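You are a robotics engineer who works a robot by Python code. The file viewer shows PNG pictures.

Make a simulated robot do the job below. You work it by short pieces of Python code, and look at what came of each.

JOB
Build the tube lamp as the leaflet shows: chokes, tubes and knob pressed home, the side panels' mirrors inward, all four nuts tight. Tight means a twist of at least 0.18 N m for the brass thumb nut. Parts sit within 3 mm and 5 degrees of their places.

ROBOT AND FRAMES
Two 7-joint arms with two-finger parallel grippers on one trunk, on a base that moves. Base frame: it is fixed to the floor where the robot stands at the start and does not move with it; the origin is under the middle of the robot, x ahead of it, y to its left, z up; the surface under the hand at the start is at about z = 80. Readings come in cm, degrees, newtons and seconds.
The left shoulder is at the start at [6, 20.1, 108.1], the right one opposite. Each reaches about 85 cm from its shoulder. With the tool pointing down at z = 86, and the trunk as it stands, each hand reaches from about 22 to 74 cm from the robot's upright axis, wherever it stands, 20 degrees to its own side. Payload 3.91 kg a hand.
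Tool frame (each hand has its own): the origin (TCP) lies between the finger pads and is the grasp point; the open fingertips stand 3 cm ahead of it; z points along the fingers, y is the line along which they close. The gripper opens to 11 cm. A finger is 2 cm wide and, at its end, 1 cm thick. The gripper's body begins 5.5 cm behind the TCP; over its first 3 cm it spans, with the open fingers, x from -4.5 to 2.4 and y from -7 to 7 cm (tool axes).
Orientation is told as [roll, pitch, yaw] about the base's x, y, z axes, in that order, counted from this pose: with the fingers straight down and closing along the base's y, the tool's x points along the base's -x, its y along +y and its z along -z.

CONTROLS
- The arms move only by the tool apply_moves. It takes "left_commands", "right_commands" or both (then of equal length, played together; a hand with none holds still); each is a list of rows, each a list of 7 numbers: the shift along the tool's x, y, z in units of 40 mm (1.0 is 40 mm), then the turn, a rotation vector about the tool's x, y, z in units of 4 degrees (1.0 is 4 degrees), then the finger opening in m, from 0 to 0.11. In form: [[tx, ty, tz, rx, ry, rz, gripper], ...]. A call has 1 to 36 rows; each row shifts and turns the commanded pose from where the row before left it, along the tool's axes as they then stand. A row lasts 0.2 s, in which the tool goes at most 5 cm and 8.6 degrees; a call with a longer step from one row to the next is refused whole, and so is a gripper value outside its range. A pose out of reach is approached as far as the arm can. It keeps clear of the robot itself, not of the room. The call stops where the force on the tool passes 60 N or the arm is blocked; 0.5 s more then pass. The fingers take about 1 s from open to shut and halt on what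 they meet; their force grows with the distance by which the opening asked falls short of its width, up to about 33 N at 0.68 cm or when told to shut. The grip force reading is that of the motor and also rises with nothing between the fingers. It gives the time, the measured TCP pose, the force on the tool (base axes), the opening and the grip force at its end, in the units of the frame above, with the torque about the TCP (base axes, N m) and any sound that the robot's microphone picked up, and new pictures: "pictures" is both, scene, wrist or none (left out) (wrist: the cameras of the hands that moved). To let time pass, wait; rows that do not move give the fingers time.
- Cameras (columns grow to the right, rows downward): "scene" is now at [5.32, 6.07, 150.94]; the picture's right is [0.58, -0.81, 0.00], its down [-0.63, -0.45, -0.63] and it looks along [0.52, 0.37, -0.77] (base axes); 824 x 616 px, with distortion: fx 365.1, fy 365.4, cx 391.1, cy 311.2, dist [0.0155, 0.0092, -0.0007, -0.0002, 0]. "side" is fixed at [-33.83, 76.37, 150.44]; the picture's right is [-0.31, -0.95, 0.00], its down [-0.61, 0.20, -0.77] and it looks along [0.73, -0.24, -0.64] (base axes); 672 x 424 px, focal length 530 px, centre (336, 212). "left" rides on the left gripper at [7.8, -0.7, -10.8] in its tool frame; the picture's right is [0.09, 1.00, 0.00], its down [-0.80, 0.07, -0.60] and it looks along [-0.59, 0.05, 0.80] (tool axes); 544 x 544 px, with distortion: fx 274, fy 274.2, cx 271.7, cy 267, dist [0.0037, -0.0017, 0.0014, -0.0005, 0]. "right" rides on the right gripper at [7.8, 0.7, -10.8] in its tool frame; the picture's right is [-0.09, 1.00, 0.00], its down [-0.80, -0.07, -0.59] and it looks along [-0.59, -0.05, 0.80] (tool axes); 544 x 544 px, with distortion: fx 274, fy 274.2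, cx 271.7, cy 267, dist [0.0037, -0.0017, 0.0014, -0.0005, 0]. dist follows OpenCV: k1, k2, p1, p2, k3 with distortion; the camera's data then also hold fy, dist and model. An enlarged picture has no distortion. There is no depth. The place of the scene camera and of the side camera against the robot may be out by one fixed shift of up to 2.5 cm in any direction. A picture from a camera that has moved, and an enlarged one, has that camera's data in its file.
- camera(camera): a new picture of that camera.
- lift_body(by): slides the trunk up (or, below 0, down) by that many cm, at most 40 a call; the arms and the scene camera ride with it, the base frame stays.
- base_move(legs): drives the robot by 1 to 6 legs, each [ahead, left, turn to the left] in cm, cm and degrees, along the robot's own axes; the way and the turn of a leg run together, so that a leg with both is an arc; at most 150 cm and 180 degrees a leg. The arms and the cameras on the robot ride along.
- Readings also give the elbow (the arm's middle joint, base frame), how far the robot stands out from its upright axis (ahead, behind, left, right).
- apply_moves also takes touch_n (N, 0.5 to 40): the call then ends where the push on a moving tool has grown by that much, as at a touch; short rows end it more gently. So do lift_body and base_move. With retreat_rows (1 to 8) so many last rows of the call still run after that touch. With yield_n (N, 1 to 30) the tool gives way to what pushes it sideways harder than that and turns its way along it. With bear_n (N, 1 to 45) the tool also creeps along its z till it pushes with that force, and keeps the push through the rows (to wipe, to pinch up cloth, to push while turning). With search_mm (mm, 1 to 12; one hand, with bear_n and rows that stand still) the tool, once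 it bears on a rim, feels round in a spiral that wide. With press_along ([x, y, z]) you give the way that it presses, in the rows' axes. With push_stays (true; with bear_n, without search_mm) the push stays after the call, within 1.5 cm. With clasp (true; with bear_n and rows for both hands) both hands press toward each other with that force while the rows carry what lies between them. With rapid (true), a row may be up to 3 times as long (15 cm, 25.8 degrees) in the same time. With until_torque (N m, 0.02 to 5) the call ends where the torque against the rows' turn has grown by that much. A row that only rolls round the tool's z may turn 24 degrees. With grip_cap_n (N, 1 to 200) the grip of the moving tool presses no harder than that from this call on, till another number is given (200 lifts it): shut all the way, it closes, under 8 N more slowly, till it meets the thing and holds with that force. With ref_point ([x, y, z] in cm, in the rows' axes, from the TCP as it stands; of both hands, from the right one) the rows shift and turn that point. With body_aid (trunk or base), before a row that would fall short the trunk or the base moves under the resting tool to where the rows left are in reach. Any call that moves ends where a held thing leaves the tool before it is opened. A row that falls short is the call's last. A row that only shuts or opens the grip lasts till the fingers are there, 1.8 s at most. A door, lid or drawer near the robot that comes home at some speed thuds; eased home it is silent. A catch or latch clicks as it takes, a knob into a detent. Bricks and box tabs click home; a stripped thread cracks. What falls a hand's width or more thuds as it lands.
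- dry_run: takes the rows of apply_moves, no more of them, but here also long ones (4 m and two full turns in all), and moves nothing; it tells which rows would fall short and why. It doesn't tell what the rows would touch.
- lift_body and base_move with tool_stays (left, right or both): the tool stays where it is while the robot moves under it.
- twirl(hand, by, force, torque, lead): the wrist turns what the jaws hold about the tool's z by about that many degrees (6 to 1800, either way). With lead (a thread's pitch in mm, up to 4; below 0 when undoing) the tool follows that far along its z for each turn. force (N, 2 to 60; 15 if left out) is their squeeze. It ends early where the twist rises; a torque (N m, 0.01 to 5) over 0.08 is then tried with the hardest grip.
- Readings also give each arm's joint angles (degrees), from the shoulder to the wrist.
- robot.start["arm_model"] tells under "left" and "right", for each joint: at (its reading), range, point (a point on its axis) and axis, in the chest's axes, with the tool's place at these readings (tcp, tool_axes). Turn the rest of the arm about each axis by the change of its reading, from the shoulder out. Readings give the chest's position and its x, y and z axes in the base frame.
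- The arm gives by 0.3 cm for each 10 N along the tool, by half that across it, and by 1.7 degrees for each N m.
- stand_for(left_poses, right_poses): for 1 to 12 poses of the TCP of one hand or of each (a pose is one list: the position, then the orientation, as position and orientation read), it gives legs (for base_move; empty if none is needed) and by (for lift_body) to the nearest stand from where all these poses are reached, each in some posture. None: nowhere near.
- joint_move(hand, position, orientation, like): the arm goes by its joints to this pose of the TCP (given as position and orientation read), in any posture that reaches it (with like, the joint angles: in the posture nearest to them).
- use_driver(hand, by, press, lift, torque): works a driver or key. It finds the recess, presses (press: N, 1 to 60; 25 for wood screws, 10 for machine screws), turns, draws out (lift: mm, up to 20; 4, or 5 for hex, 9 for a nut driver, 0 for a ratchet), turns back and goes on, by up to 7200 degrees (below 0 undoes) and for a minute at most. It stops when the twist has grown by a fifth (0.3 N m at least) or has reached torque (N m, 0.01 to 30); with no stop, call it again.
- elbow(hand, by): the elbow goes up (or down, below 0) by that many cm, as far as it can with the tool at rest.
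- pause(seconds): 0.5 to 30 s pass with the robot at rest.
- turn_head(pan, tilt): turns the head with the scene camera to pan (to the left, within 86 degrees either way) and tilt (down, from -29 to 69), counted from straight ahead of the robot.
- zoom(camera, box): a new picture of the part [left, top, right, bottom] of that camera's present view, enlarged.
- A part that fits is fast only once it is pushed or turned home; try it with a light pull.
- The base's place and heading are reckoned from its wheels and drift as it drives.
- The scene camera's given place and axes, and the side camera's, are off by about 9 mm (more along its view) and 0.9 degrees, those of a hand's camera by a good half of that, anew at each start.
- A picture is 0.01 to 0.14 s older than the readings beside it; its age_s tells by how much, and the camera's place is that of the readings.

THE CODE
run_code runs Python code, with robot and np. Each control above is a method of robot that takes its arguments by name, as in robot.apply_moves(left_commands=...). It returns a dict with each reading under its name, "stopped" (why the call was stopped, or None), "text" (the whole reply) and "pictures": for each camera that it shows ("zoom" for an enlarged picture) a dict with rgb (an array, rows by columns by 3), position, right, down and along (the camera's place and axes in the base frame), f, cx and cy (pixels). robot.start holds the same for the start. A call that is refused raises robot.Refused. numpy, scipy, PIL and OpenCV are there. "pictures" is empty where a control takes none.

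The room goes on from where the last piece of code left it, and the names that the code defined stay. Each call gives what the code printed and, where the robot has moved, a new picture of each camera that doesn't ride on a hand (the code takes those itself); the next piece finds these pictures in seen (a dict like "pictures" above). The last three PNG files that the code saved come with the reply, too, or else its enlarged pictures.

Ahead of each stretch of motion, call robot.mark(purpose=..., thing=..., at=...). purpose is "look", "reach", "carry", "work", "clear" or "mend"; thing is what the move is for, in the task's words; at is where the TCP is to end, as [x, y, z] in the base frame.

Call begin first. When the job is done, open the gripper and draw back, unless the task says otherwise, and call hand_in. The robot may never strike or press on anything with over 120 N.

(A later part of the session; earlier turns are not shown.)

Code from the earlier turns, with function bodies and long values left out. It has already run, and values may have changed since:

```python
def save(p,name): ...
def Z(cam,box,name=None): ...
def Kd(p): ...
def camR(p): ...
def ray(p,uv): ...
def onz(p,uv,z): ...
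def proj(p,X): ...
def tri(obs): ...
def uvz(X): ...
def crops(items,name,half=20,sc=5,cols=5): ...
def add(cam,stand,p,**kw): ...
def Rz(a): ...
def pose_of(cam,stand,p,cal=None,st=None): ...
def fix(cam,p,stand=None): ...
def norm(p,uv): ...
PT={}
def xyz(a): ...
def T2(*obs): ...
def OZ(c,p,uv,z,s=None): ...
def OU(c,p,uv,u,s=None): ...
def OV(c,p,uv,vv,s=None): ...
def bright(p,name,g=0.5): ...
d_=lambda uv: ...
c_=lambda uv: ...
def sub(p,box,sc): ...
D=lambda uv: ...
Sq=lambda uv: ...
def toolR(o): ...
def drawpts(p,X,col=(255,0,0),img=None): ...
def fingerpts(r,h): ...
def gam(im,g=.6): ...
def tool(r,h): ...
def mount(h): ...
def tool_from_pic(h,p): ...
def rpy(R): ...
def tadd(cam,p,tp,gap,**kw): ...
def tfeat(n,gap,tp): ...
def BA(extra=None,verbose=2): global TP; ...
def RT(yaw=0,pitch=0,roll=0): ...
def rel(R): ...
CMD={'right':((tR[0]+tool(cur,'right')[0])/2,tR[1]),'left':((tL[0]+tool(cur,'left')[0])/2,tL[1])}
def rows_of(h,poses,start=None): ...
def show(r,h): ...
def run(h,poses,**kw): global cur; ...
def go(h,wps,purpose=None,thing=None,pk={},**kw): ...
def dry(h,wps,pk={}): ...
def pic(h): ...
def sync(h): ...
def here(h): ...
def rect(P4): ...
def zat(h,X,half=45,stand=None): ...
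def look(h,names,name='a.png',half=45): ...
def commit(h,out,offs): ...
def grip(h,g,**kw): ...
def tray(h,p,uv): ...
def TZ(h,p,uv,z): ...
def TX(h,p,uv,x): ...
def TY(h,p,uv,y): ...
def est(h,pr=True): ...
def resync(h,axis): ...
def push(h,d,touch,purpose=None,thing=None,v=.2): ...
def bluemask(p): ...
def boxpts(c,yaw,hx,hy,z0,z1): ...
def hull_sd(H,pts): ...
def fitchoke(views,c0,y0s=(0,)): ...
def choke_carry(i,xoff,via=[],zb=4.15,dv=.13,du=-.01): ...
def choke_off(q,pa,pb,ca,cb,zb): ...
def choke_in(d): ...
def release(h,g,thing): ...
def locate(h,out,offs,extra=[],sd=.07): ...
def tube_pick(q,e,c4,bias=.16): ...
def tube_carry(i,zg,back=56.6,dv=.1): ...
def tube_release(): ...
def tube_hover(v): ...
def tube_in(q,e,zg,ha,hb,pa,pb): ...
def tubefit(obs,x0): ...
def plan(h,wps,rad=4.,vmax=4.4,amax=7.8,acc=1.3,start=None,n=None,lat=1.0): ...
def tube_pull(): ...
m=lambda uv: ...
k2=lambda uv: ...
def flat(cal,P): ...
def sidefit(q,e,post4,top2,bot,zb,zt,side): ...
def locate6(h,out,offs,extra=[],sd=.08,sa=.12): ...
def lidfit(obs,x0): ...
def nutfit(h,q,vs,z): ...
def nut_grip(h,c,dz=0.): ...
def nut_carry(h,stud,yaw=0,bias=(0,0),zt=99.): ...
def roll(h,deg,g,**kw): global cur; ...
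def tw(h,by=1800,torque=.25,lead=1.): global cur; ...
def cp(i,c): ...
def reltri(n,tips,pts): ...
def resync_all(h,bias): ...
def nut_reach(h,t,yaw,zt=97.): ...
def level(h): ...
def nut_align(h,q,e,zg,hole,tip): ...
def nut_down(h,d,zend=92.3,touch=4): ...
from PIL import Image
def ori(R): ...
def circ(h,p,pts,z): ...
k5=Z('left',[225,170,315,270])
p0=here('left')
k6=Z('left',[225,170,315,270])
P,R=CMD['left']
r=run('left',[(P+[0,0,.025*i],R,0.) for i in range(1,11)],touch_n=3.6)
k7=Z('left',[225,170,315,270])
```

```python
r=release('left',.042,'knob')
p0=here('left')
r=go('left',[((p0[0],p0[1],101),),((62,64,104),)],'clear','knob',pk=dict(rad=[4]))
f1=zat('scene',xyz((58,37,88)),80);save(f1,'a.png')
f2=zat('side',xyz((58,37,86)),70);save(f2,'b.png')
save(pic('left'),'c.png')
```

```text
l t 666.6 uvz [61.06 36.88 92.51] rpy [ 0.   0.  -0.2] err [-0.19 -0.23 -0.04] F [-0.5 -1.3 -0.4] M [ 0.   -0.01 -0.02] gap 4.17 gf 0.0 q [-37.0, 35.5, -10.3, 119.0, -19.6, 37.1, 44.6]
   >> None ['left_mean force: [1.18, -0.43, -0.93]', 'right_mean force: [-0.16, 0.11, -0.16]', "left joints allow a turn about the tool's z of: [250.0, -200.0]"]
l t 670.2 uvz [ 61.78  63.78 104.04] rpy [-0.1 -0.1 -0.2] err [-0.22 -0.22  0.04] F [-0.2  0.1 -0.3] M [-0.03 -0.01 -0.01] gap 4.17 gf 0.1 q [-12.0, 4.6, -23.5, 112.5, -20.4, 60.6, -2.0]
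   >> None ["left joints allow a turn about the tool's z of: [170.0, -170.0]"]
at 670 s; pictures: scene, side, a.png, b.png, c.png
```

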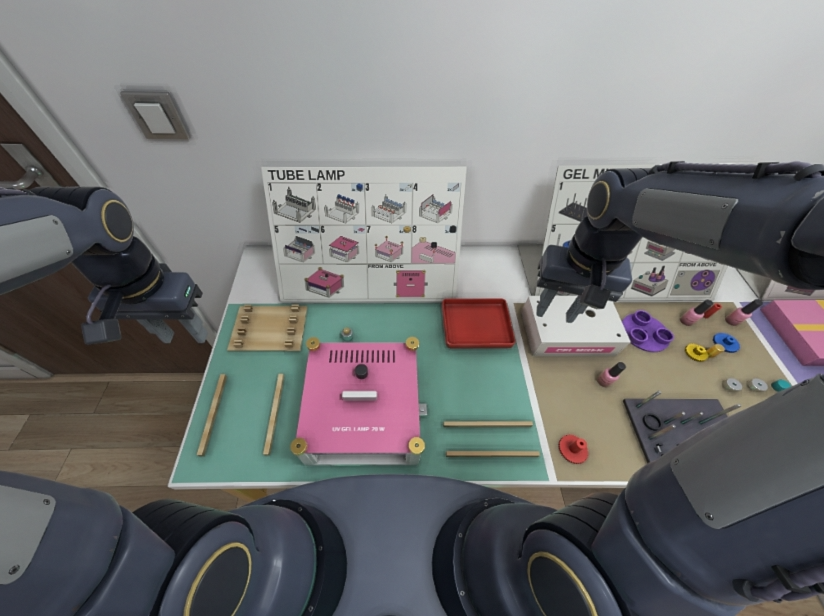

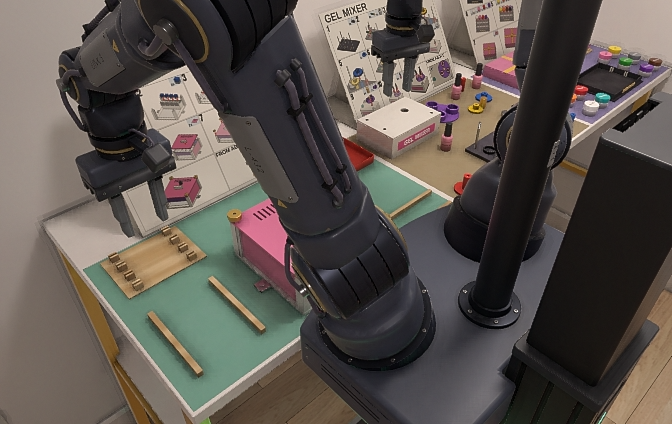

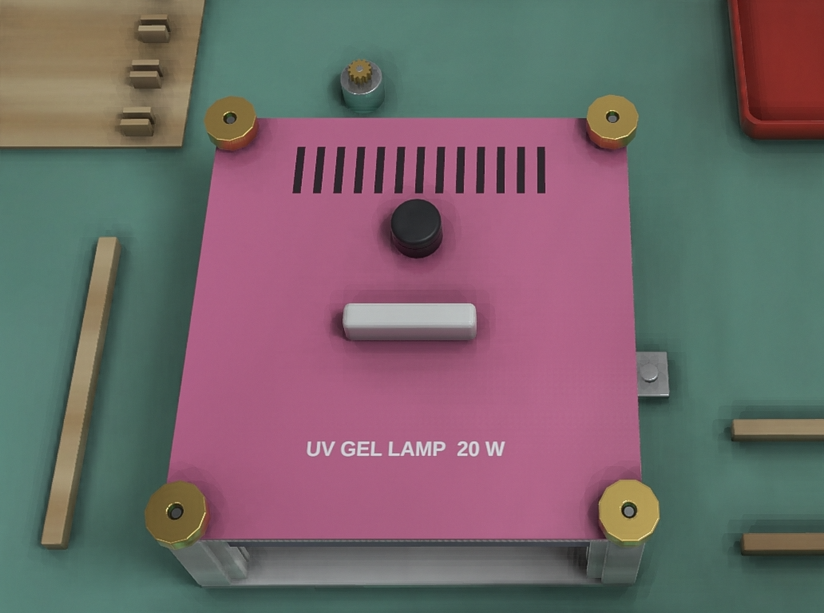

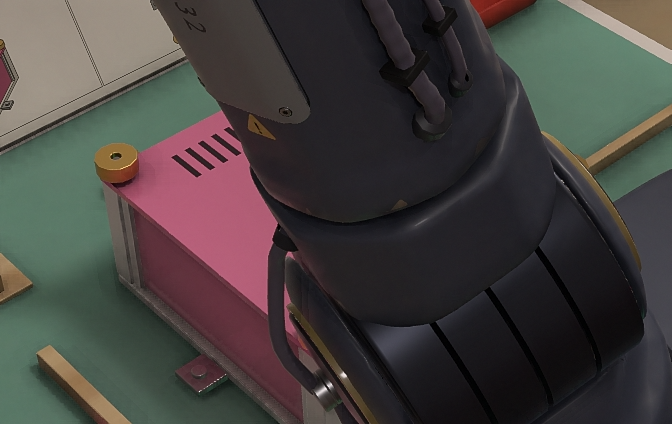

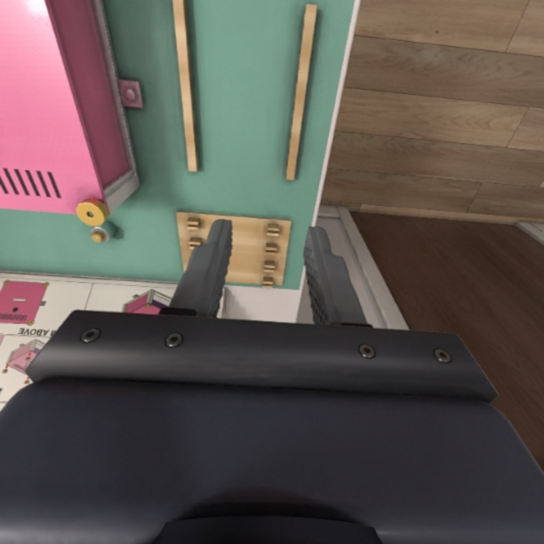

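```python
PT['knobtop']=PT['shaft']*[1,1,0]+[0,0,90.6]
for n_ in ['sFL','sFR','sBL','sBR']: PT['t'+n_]=PT[n_]*[1,1,0]+[0,0,90.39]
out=[]
for n_ in ['knobtop','tsFL','tsFR','tsBL','tsBR']:
    q=zat('scene',PT[n_],25);out.append((n_,q,tuple(proj(fix('scene',q),PT[n_])[0])))
for cam_,n_ in [('side','tsBL'),('left','tsBL'),('right','tsBR'),('right','knobtop'),('right','tsFR')]:
    q=zat(cam_,PT[n_],22)
    if q is not None: out.append((cam_+n_,q,tuple(proj(fix(cam_,q),PT[n_])[0])))
crops(out,'a.png',half=110,sc=1,cols=5)
Z('scene',[258,160,472,308],'b.png');print(uvz(PT['motor']),OZ('scene',f1,(360,69),uvz(PT['motor'])[2]))
```

```text
[74.55 41.2  83.09] [74.44 41.15 83.09]
at 670 s; pictures: a.png, b.png
```

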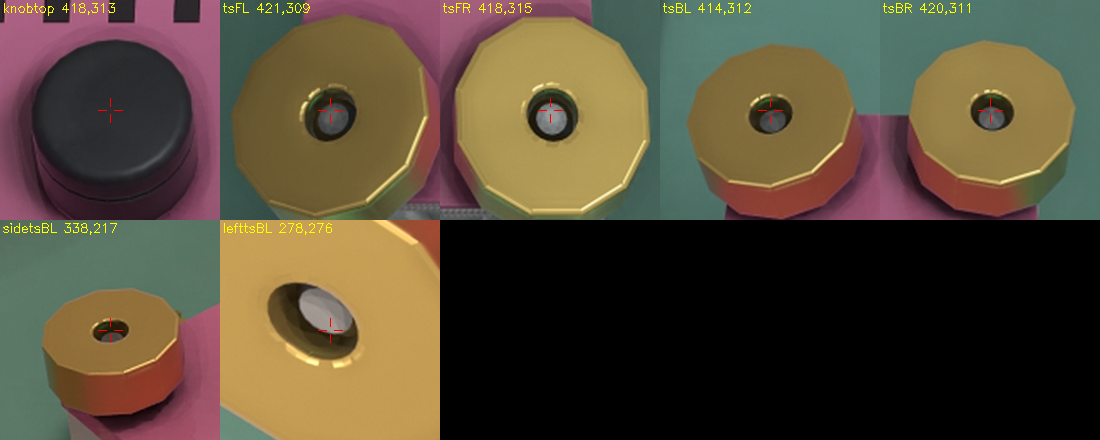

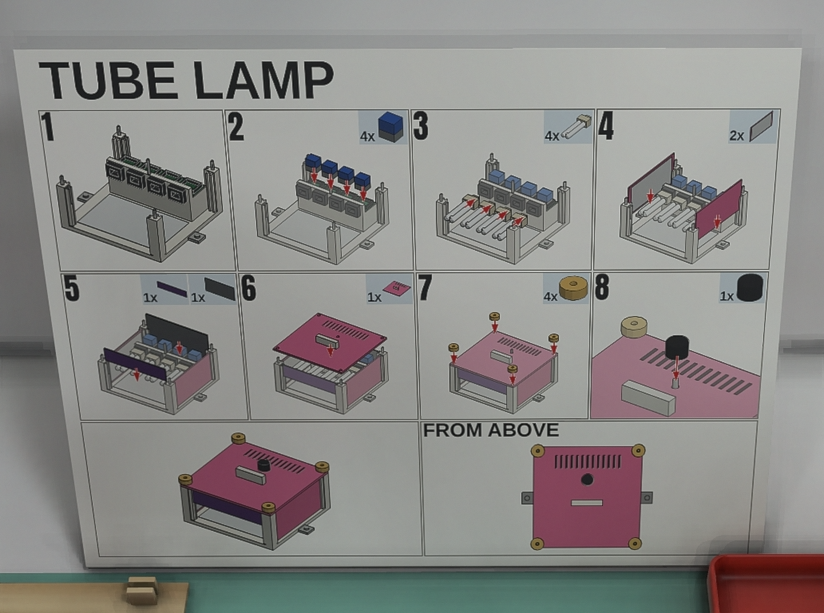

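Request:
hand_in()

```text
Handed in.
```

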